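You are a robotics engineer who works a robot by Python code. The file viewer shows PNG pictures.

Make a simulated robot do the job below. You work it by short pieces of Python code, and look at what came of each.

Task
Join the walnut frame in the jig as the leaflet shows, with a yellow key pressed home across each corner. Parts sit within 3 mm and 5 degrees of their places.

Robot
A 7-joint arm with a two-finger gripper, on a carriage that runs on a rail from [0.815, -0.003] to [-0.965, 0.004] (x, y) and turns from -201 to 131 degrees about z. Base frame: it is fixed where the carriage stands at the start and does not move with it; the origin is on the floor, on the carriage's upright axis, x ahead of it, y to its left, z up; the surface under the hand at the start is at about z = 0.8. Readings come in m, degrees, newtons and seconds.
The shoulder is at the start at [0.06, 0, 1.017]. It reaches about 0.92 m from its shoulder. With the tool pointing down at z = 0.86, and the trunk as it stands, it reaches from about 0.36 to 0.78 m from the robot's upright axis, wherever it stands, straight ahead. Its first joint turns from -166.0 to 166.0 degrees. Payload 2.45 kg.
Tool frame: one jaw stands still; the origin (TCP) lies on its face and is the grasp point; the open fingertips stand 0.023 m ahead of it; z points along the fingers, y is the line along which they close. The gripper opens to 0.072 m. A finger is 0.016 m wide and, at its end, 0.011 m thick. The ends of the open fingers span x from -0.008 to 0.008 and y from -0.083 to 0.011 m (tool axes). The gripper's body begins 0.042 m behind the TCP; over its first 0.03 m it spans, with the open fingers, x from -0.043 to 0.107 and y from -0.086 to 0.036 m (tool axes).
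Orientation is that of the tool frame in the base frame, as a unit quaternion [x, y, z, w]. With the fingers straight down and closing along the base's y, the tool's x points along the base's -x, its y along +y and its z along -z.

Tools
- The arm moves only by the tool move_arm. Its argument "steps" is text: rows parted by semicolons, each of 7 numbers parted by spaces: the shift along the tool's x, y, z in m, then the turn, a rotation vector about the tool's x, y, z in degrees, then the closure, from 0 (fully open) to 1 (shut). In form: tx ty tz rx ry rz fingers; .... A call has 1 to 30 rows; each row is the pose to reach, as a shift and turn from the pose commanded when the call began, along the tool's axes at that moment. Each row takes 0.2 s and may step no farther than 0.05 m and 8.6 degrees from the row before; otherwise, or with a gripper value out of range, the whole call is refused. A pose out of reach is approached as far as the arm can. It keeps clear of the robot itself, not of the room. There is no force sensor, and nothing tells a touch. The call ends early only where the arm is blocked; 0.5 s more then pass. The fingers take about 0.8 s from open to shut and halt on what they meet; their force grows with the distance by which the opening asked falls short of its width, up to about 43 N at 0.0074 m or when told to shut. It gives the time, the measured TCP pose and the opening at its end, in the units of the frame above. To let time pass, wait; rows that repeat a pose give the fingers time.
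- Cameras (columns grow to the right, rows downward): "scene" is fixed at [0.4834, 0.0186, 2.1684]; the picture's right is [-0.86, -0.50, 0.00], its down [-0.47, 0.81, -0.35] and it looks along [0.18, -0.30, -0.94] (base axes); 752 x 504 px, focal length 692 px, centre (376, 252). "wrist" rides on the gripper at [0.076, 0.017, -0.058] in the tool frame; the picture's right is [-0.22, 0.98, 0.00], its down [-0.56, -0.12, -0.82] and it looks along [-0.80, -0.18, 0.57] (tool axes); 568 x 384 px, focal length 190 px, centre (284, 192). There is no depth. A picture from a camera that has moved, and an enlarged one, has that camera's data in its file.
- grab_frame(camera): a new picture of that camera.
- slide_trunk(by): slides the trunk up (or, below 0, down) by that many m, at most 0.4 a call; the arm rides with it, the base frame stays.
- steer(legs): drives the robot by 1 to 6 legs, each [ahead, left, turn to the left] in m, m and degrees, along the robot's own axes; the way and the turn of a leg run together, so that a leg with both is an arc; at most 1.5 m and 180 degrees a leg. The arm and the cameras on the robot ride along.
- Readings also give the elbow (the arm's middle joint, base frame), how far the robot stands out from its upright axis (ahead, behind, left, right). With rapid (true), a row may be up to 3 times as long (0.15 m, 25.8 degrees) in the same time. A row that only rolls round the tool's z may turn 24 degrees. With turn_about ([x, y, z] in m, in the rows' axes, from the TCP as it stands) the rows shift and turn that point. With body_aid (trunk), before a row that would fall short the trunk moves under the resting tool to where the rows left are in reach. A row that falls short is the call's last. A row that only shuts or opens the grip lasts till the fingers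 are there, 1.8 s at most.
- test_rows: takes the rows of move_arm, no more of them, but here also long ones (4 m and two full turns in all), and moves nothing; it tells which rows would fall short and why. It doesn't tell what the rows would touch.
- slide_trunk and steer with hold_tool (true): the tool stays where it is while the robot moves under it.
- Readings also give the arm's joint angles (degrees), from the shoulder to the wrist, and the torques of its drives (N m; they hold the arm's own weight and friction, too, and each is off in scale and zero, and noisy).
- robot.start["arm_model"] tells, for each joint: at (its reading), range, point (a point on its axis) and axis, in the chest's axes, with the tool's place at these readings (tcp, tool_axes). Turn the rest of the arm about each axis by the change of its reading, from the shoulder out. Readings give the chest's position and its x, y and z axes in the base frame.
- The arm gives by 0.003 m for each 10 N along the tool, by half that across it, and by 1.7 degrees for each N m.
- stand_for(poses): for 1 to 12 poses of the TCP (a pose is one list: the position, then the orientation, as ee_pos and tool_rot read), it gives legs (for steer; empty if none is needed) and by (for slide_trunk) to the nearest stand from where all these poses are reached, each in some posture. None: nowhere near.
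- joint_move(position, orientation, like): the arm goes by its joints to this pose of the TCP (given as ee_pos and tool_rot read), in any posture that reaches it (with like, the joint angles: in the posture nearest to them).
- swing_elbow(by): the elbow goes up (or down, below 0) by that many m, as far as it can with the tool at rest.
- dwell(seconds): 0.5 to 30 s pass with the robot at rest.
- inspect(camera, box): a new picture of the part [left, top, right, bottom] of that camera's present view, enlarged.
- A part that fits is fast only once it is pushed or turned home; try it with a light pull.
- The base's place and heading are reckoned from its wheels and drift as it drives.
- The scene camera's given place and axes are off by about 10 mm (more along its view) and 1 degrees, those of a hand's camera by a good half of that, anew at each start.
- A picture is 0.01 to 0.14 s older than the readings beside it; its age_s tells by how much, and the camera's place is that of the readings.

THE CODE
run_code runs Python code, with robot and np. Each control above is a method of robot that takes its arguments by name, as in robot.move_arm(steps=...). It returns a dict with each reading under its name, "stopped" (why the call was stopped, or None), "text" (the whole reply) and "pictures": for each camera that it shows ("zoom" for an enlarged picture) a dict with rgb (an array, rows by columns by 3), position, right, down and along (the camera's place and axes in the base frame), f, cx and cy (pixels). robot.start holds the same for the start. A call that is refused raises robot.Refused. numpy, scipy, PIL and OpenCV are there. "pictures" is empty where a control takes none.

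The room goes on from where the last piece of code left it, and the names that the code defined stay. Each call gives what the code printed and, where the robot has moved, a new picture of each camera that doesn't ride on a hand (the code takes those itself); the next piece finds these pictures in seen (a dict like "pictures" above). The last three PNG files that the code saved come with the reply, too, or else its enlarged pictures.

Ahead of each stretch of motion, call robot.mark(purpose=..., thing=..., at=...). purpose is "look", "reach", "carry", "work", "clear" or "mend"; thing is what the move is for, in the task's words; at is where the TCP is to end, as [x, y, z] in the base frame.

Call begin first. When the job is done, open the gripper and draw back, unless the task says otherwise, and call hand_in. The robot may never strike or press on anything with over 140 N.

Request:
begin()

```text
The code runs in /workdir/runs/start0.
t: 0.0
ee_pos: [0.3135, -0.3561, 1.1213]
tool_rot: [-0.001, 1.0, 0.0, 0.0]
grip_width: 0.0723
joint angles: [70.8, 13.4, 19.7, 102.0, -26.7, 77.2, -71.4]
joint torques: [-0.72, -15.03, 0.71, -8.89, -0.18, -0.02, -0.12]
elbow: [0.1133, -0.1189, 1.4034]
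trunk travel left (down, up): [-0.5, 0.09]
robot x, y, heading: [0.0023, 0.0012, -0.0]
stands out: [1.025, 1.176, 0.219, 0.442]
chest position: [-0.0005, -0.0003, 1.0179]
chest axes: [[1.0, 0.0, 0.0], [0.0, 1.0, 0.0], [0.0, 0.0, 1.0]]
at 0 s; pictures: scene
```

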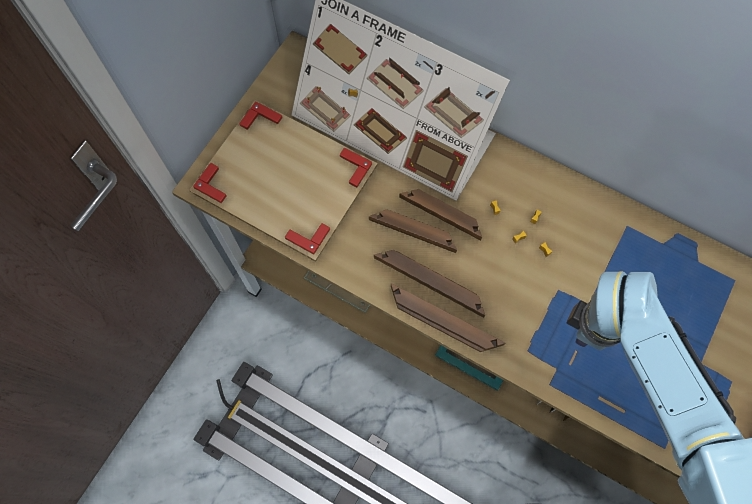

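```python
from PIL import Image
import json
print({k:v for k,v in robot.start.items() if k not in('pictures',)})
p=robot.start['pictures']['scene']
print({k:v for k,v in p.items() if k!='rgb'})
def zoom(cam,box,name):
    r=robot.inspect(camera=cam,box=box)
    z=r['pictures']['zoom']
    Image.fromarray(z['rgb']).save(name)
    print(name,z['rgb'].shape,{k:v for k,v in z.items() if k!='rgb'})
    return z
z1=zoom('scene',[285,0,515,200],'leaf.png')
z2=zoom('scene',[180,90,390,270],'jig.png')
z3=zoom('scene',[360,180,570,360],'parts.png')
```

```text
{'stopped': None, 'text': 't: 0.0\nee_pos: [0.3135, -0.3561, 1.1213]\ntool_rot: [-0.001, 1.0, 0.0, 0.0]\ngrip_width: 0.0723\njoint angles: [70.8, 13.4, 19.7, 102.0, -26.7, 77.2, -71.4]\njoint torques: [-0.72, -15.03, 0.71, -8.89, -0.18, -0.02, -0.12]\nelbow: [0.1133, -0.1189, 1.4034]\ntrunk travel left (down, up): [-0.5, 0.09]\nrobot x, y, heading: [0.0023, 0.0012, -0.0]\nstands out: [1.025, 1.176, 0.219, 0.442]\nchest position: [-0.0005, -0.0003, 1.0179]\nchest axes: [[1.0, 0.0, 0.0], [0.0, 1.0, 0.0], [0.0, 0.0, 1.0]]', 't': 0.0, 'ee_pos': [0.3135, -0.3561, 1.1213], 'tool_rot': [-0.001, 1.0, 0.0, 0.0], 'grip_width': 0.0723, 'joint angles': [70.8, 13.4, 19.7, 102.0, -26.7, 77.2, -71.4], 'joint torques': [-0.72, -15.03, 0.71, -8.89, -0.18, -0.02, -0.12], 'elbow': [0.1133, -0.1189, 1.4034], 'trunk travel left (down, up)': [-0.5, 0.09], 'robot x, y, heading': [0.0023, 0.0012, -0.0], 'stands out': [1.025, 1.176, 0.219, 0.442], 'chest position': [-0.0005, -0.0003, 1.0179], 'chest axes': [[1.0, 0.0, 0.0], [0.0, 1.0, 0.0], [0.0, 0.0, 1.0]], 'arm_model': {'at': [70.84, 13.38, 19.67, 102.05, -26.67, 77.19, -71.35], 'range': [[-164.0, 164.0], [-84.0, 118.0], [-147.0, 147.0], [2.0, 147.0], [-164.0, 164.0], [-164.0, 164.0], [-172.0, 172.0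]], 'point': [[0.06, 0.0, -0.1684], [0.06, 0.0, 0.0], [0.0692, -0.0266, 0.1185], [0.1145, -0.1176, 0.3865], [0.1834, -0.2037, 0.378], [0.3132, -0.3563, 0.2863], [0.3133, -0.3563, 0.2163]], 'axis': [[0.0, 0.0, -1.0], [0.9446, 0.3282, 0.0], [0.0759, -0.2186, 0.9729], [0.782, 0.6183, 0.0779], [0.5891, -0.6927, -0.4161], [0.8208, 0.2764, -0.5], [0.0003, -0.0002, -1.0]], 'slides': [False, False, False, False, False, False, False], 'tcp': [0.3133, -0.3564, 0.1047], 'tool_axes': [[-1.0, 0.0005, -0.0003], [0.0005, 1.0, -0.0002], [0.0003, -0.0002, -1.0]]}}
{'position': array([0.4834, 0.0186, 2.1684]), 'right': array([-0.8642, -0.5032,  0.    ]), 'down': array([-0.4711,  0.809 , -0.3515]), 'along': array([ 0.1769, -0.3038, -0.9362]), 'f': 692.4, 'cx': 376.0, 'cy': 252.0, 'age_s': 0.064}
leaf.png (504, 752, 3) {'position': array([0.4834, 0.0186, 2.1684]), 'right': array([-0.8642, -0.5032,  0.    ]), 'down': array([-0.4711,  0.809 , -0.3515]), 'along': array([ 0.1769, -0.3038, -0.9362]), 'f': 1744.8, 'cx': 315.5, 'cy': 635.0, 'age_s': 0.064}
jig.png (504, 752, 3) {'position': array([0.4834, 0.0186, 2.1684]), 'right': array([-0.8642, -0.5032,  0.    ]), 'down': array([-0.4711,  0.809 , -0.3515]), 'along': array([ 0.1769, -0.3038, -0.9362]), 'f': 1938.6, 'cx': 630.8, 'cy': 453.6, 'age_s': 0.064}
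parts.png (504, 752, 3) {'position': array([0.4834, 0.0186, 2.1684]), 'right': array([-0.8642, -0.5032,  0.    ]), 'down': array([-0.4711,  0.809 , -0.3515]), 'along': array([ 0.1769, -0.3038, -0.9362]), 'f': 1938.6, 'cx': 126.8, 'cy': 201.6, 'age_s': 0.064}
at 0 s; pictures: leaf.png, jig.png, parts.png
```

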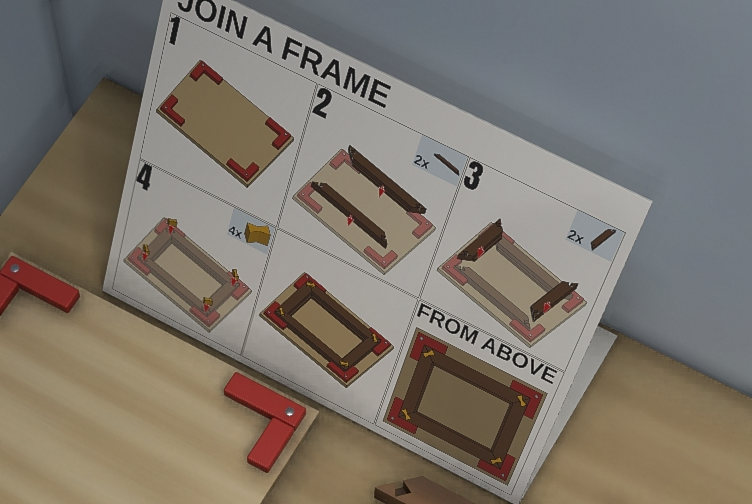

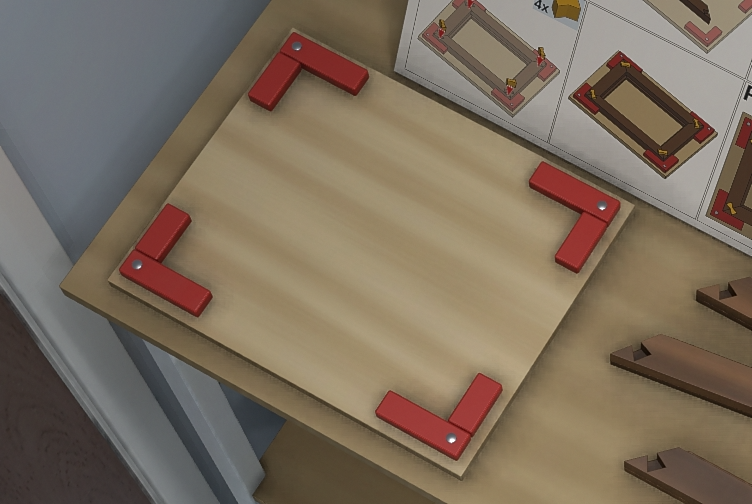

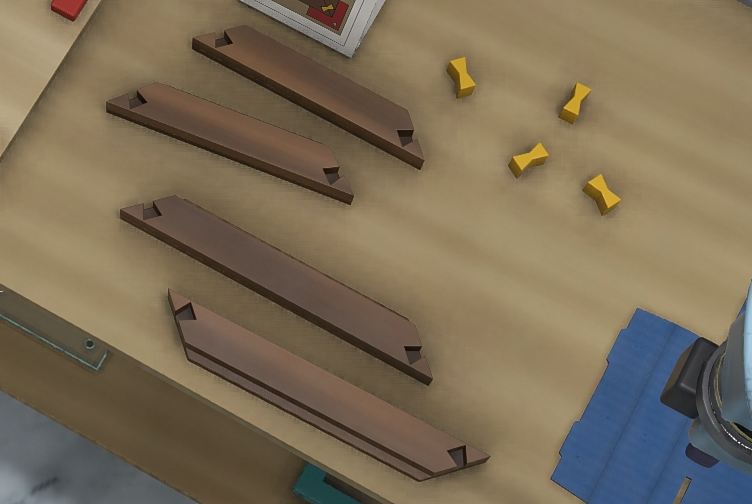

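```python
z1=zoom('scene',[290,0,420,130],'l1.png')
z2=zoom('scene',[365,40,505,150],'l2.png')
z3=zoom('scene',[345,100,485,200],'l3.png')
```

```text
l1.png (504, 752, 3) {'position': array([0.4834, 0.0186, 2.1684]), 'right': array([-0.8642, -0.5032,  0.    ]), 'down': array([-0.4711,  0.809 , -0.3515]), 'along': array([ 0.1769, -0.3038, -0.9362]), 'f': 2684.2, 'cx': 457.4, 'cy': 977.0, 'age_s': 0.064}
l2.png (504, 752, 3) {'position': array([0.4834, 0.0186, 2.1684]), 'right': array([-0.8642, -0.5032,  0.    ]), 'down': array([-0.4711,  0.809 , -0.3515]), 'along': array([ 0.1769, -0.3038, -0.9362]), 'f': 3172.3, 'cx': 105.7, 'cy': 971.3, 'age_s': 0.064}
l3.png (504, 752, 3) {'position': array([0.4834, 0.0186, 2.1684]), 'right': array([-0.8642, -0.5032,  0.    ]), 'down': array([-0.4711,  0.809 , -0.3515]), 'along': array([ 0.1769, -0.3038, -0.9362]), 'f': 3489.5, 'cx': 179.4, 'cy': 766.1, 'age_s': 0.064}
at 0 s; pictures: l1.png, l2.png, l3.png
```

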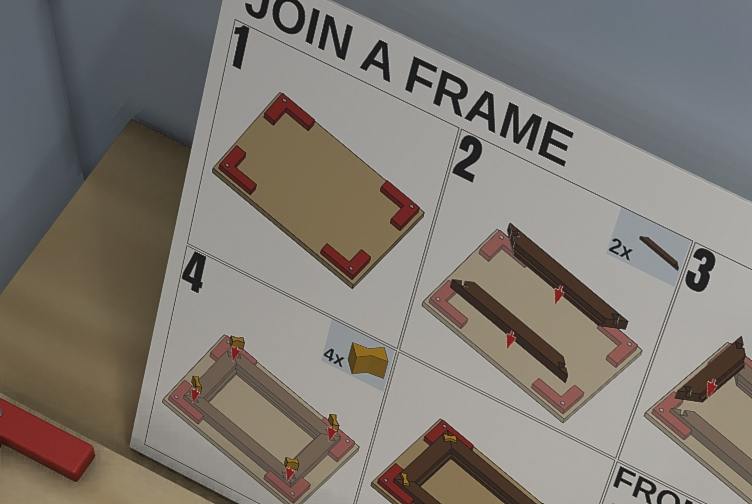

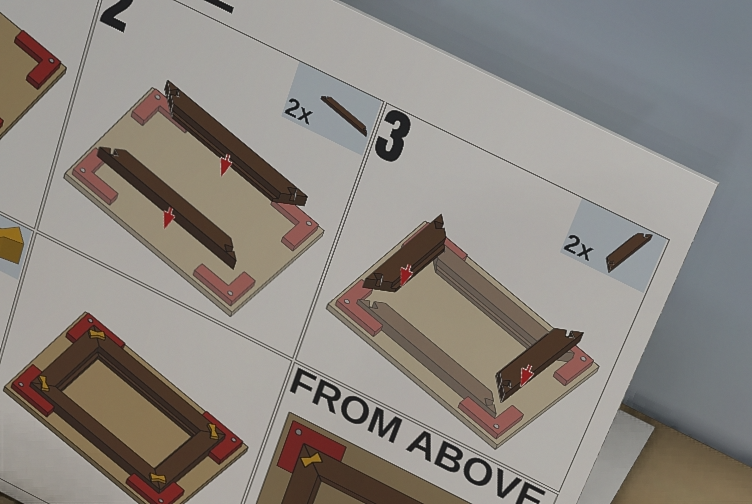

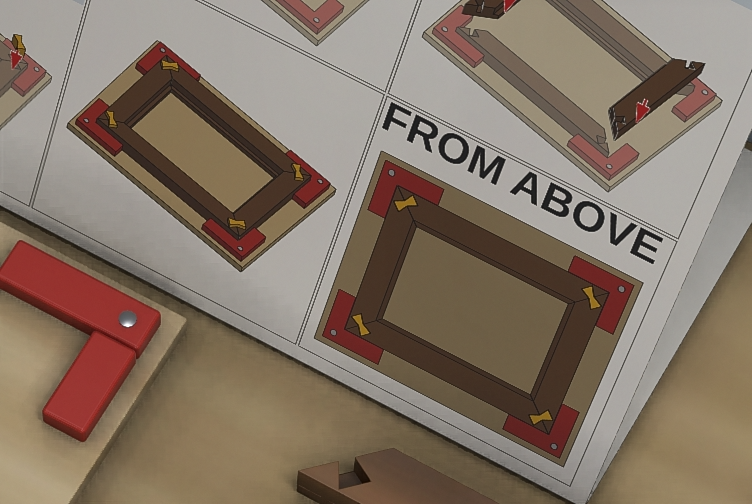

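```python
z1=zoom('scene',[365,180,490,264],'p1.png')
z2=zoom('scene',[368,245,510,355],'p2.png')
z3=zoom('scene',[470,190,570,265],'p3.png')
```

```text
p1.png (504, 752, 3) {'position': array([0.4834, 0.0186, 2.1684]), 'right': array([-0.8642, -0.5032,  0.    ]), 'down': array([-0.4711,  0.809 , -0.3515]), 'along': array([ 0.1769, -0.3038, -0.9362]), 'f': 4154.2, 'cx': 67.0, 'cy': 432.0, 'age_s': 0.064}
p2.png (504, 752, 3) {'position': array([0.4834, 0.0186, 2.1684]), 'right': array([-0.8642, -0.5032,  0.    ]), 'down': array([-0.4711,  0.809 , -0.3515]), 'along': array([ 0.1769, -0.3038, -0.9362]), 'f': 3172.3, 'cx': 87.3, 'cy': 32.1, 'age_s': 0.064}
p3.png (504, 752, 3) {'position': array([0.4834, 0.0186, 2.1684]), 'right': array([-0.8642, -0.5032,  0.    ]), 'down': array([-0.4711,  0.809 , -0.3515]), 'along': array([ 0.1769, -0.3038, -0.9362]), 'f': 4652.7, 'cx': -591.7, 'cy': 416.6, 'age_s': 0.064}
at 0 s; pictures: p1.png, p2.png, p3.png
```

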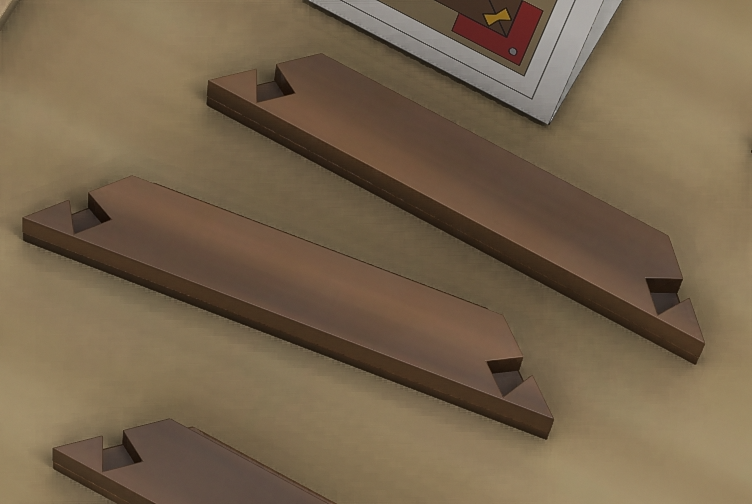

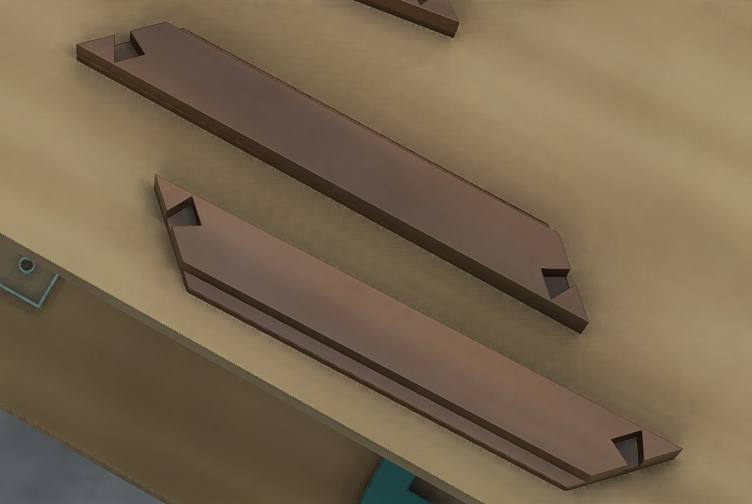

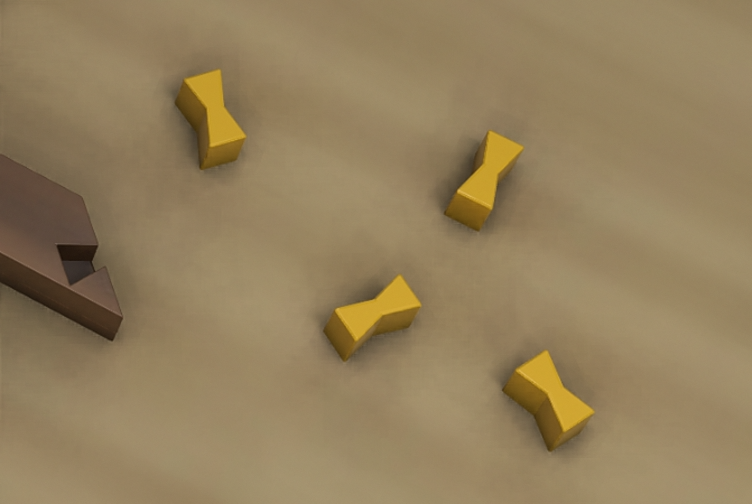

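```python
import cv2
from scipy.spatial.transform import Rotation as Rot
def ray(p,u,v):
    d=p['along']+p['right']*(u-p['cx'])/p['f']+p['down']*(v-p['cy'])/p['f']
    return d/np.linalg.norm(d)
def onz(p,u,v,z):
    d=ray(p,u,v); return p['position']+d*(z-p['position'][2])/d[2]
def proj(p,X):
    X=np.atleast_2d(X)-p['position']
    a=X@p['along']
    return np.c_[p['cx']+p['f']*(X@p['right'])/a,p['cy']+p['f']*(X@p['down'])/a]
S0=robot.start['pictures']['scene']
def ortho(p,x0,x1,y0,y1,z,res=0.001,rgb=None):
    # image: right = +x, down = -y
    xs=np.arange(x0,x1,res); ys=np.arange(y1,y0,-res)
    X,Y=np.meshgrid(xs,ys)
    uv=proj(p,np.c_[X.ravel(),Y.ravel(),np.full(X.size,z)])-0.5
    return cv2.remap(p['rgb'] if rgb is None else rgb,uv[:,0].reshape(X.shape).astype('f4'),uv[:,1].reshape(X.shape).astype('f4'),cv2.INTER_CUBIC)
np.set_printoptions(precision=4,suppress=True,linewidth=160)
for n,(u,v) in dict(jigTL=(254,100),jigTR=(376,164),jigBR=(315,261),jigBL=(189,190),key1=(495,206),key2=(537,216),key3=(520,236),key4=(546,249),r1=(440,214),r2=(413,230),r3=(430,282),r4=(446,320),tabBL=(173,194),tabTL=(291,31),leafR=(457,199),leafL=(293,116)).items():
    print(n,onz(S0,u,v,0.81))
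Image.fromarray(ortho(S0,0.0,1.3,-0.9,-0.05,0.81,0.0013)).save('o.png')
w=robot.grab_frame(camera='wrist')['pictures']['wrist']
print({k:v for k,v in w.items() if k!='rgb'})
Image.fromarray(w['rgb']).resize((1136,768),Image.BICUBIC).save('w.png')
```

```text
jigTL [ 1.1675 -0.6024  0.81  ]
jigTR [ 0.8442 -0.601   0.81  ]
jigBR [ 0.8399 -0.3409  0.81  ]
jigBL [ 1.1628 -0.3423  0.81  ]
key1 [ 0.5722 -0.6422  0.81  ]
key2 [ 0.4841 -0.6664  0.81  ]
key3 [ 0.4952 -0.6066  0.81  ]
key4 [ 0.4351 -0.6076  0.81  ]
r1 [ 0.6654 -0.5662  0.81  ]
r2 [ 0.6973 -0.5048  0.81  ]
r3 [ 0.6106 -0.4211  0.81  ]
r4 [ 0.5439 -0.3665  0.81  ]
tabBL [ 1.1871 -0.317   0.81  ]
tabTL [ 1.1978 -0.8061  0.81  ]
leafR [ 0.6505 -0.6157  0.81  ]
leafL [ 1.0677 -0.6117  0.81  ]
{'position': array([ 0.2386, -0.3384,  1.1793]), 'right': array([ 0.2173,  0.9761, -0.0003]), 'down': array([ 0.5593, -0.1243,  0.8197]), 'along': array([ 0.8   , -0.1784, -0.5729]), 'f': 190.3, 'cx': 284.0, 'cy': 192.0, 'age_s': 0.029}
at 0 s; pictures: o.png, w.png
```

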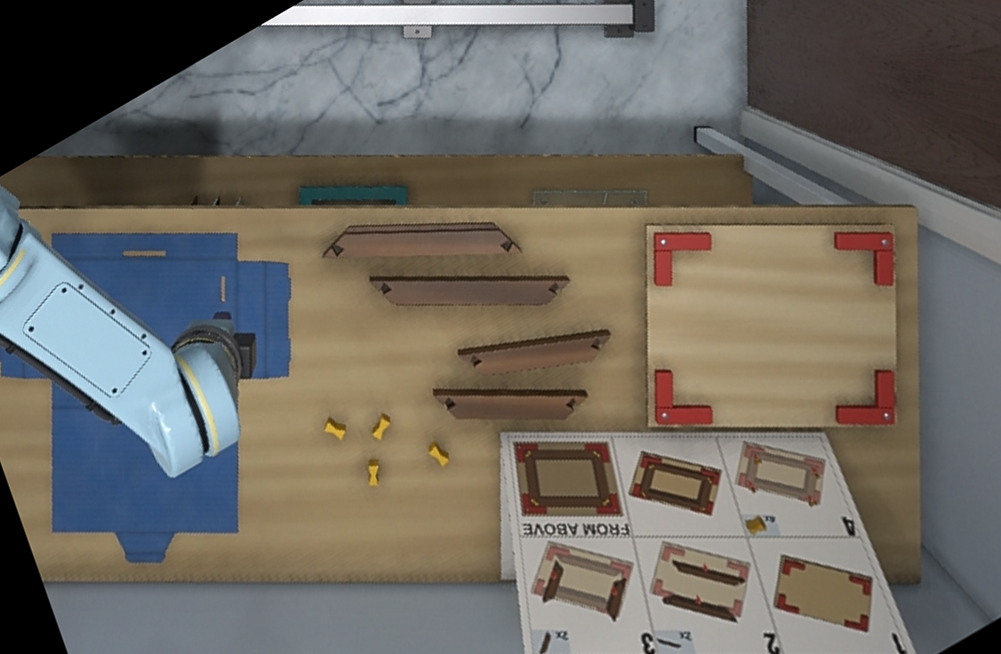

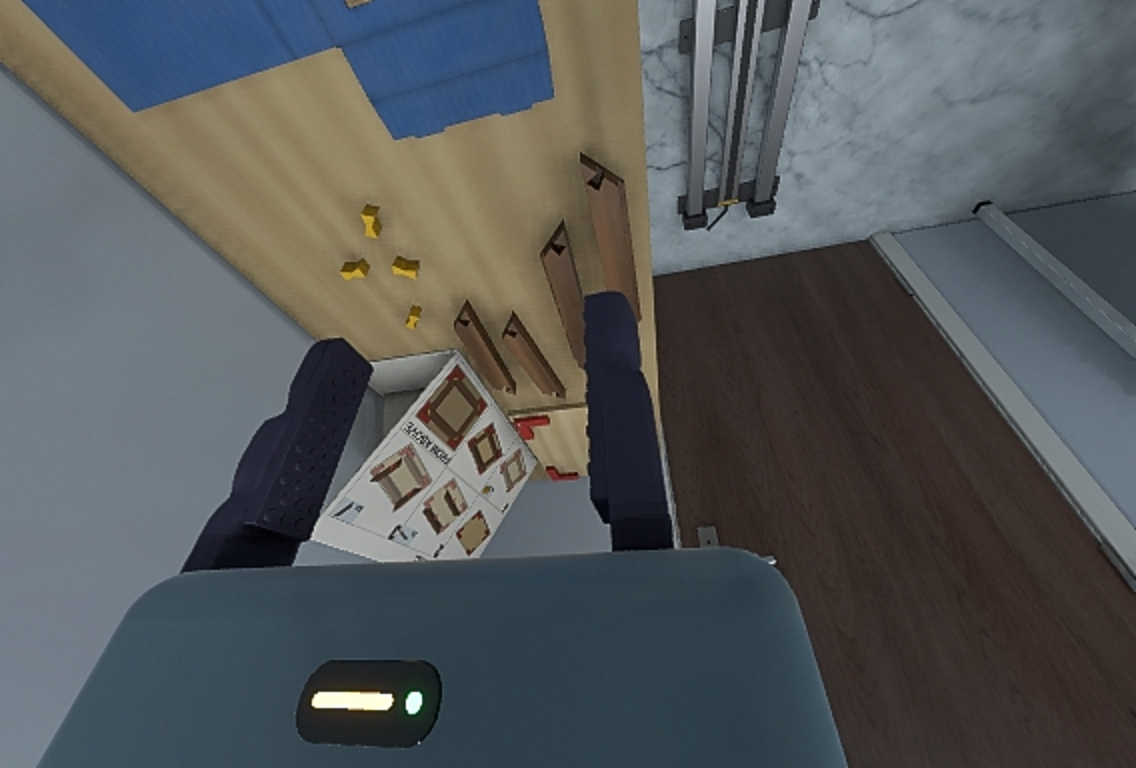

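```python
def mosaic(cam,box,k=6):
    W,H=(752,504) if cam=='scene' else (568,384)
    base=robot.grab_frame(camera=cam)['pictures'][cam]
    l,t,r,b=box
    bw,bh=int(W/k),int(H/k)
    out=np.zeros(((b-t)*k,(r-l)*k,3),'f4'); wt=np.zeros(out.shape[:2],'f4')
    f0=base['f']
    P=dict(base); P['f']=f0*k; P['cx']=(base['cx']-l)*k; P['cy']=(base['cy']-t)*k
    xs=list(range(l,max(r-bw,l)+1,bw-2)); ys=list(range(t,max(b-bh,t)+1,bh-2))
    if xs[-1]+bw<r: xs.append(r-bw)
    if ys[-1]+bh<b: ys.append(b-bh)
    info=[]
    for y in ys:
        for x in xs:
            z=robot.inspect(camera=cam,box=[x,y,x+bw,y+bh])['pictures']['zoom']
            s=P['f']/z['f']
            # edge coords: U = P.cx + s*(u - z.cx); centre coords shift by .5
            M=np.array([[s,0,P['cx']-s*z['cx']+0.5*s-0.5],[0,s,P['cy']-s*z['cy']+0.5*s-0.5]])
            m=np.zeros(z['rgb'].shape[:2],'f4'); m[2:-2,2:-2]=1
            a=cv2.warpAffine(z['rgb'].astype('f4'),M,(out.shape[1],out.shape[0]),flags=cv2.INTER_LINEAR)
            mm=cv2.warpAffine(m,M,(out.shape[1],out.shape[0]),flags=cv2.INTER_LINEAR)
            out+=a*mm[...,None]; wt+=mm
            info.append((z['f'],z['cx'],z['cy'],z['rgb'].shape))
    P['rgb']=np.clip(out/np.maximum(wt,1e-6)[...,None],0,255).astype('u1'); P['info']=info; P['box']=box; P['k']=k
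    return P
import time
t0=time.time()
SM0=mosaic('scene',[165,0,600,380])
print(time.time()-t0,SM0['rgb'].shape,SM0['info'][:3],SM0['f'],SM0['cx'],SM0['cy'])
Image.fromarray(SM0['rgb']).save('SM0_full.png')
Image.fromarray(ortho(SM0,0.82,1.19,-0.62,-0.32,0.82,0.0003)).save('o1.png')
Image.fromarray(ortho(SM0,0.40,0.82,-0.70,-0.32,0.815,0.0003)).save('o2.png')
print(robot.grab_frame(camera='scene')['text'])
```

```text
23.98386240005493 (2280, 2610, 3) [(4154.2, 1267.0, 1512.0, (504, 752, 3)), (4154.2, 529.0, 1512.0, (504, 752, 3)), (4154.2, -209.0, 1512.0, (504, 752, 3))] 4154.4 1266.0 1512.0
taken
at 0 s; pictures: o1.png, o2.png
```

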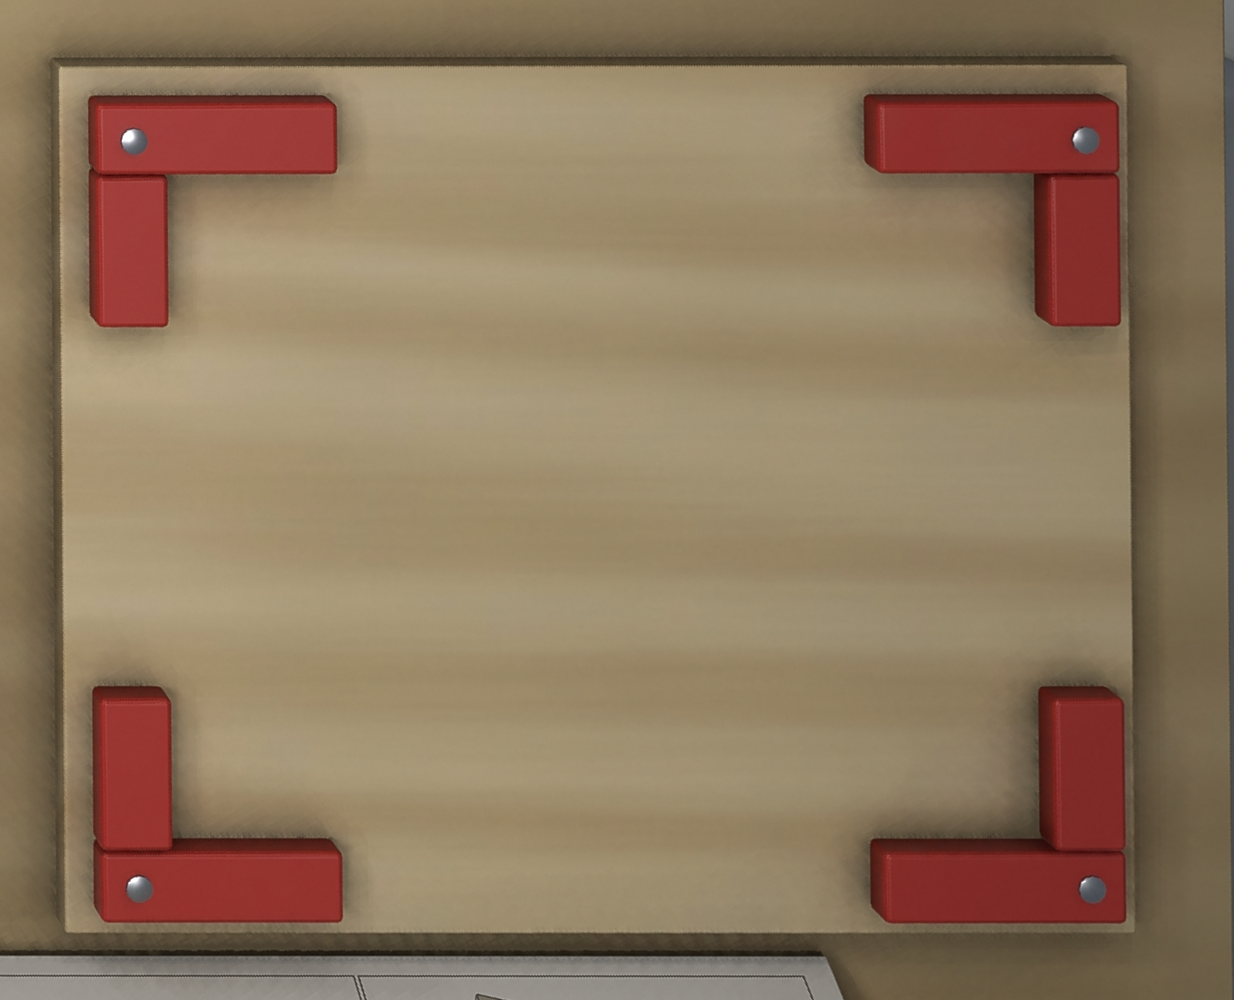

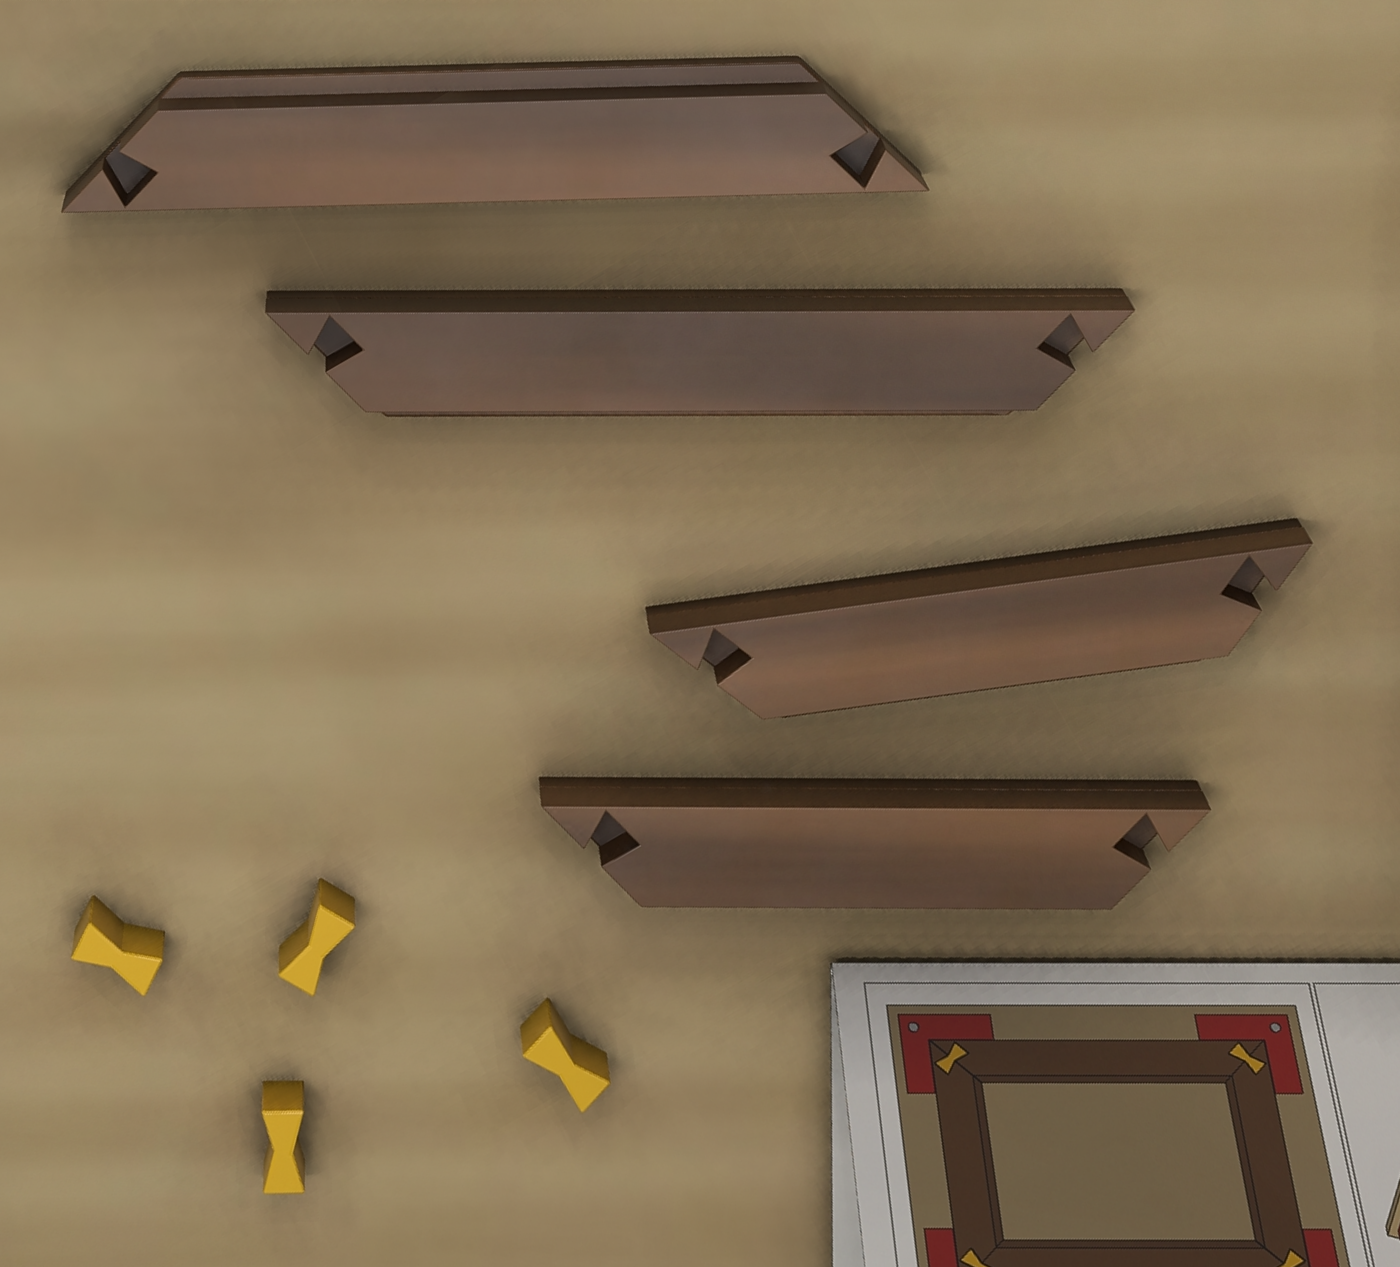

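```python
import os
print(os.cpu_count())
t0=time.time()
WM0=mosaic('wrist',[130,50,350,290],k=6)
print(time.time()-t0,WM0['info'][:2],WM0['f'])
Image.fromarray(WM0['rgb']).save('wm0.png')
def Rtool(psi):
    a=np.radians(psi); y=np.array([np.cos(a),np.sin(a),0]); z=np.array([0,0,-1.]); return np.c_[np.cross(y,z),y,z]
def q(psi): return list(Rot.from_matrix(Rtool(psi)).as_quat())
print(Rtool(90))
poses=[[0.548,-0.35,0.83]+q(90),[0.61,-0.412,0.83]+q(90),[1.0,-0.54,0.84]+q(90),[1.0,-0.37,0.84]+q(90),[1.12,-0.55,0.85]+q(45),[0.89,-0.39,0.85]+q(45),[0.485,-0.66,0.83]+q(90),[0.435,-0.6,0.83]+q(-30),[0.66,-0.59,0.83]+q(-90)]
print(robot.stand_for(poses=[[float(x) for x in p] for p in poses])['text'])
```

```text
2
6.711205720901489 [(1141.7, 926.0, 852.0, (384, 568, 3)), (1141.7, 374.0, 852.0, (384, 568, 3))] 1141.8000000000002
[[-1.  0.  0.]
 [ 0.  1.  0.]
 [ 0.  0. -1.]]
legs: [[0.6039, -0.0024, 0.0], [0.0, 0.0, -30.0]]
by: 0.0
at 0 s; pictures: scene, wm0.png
```

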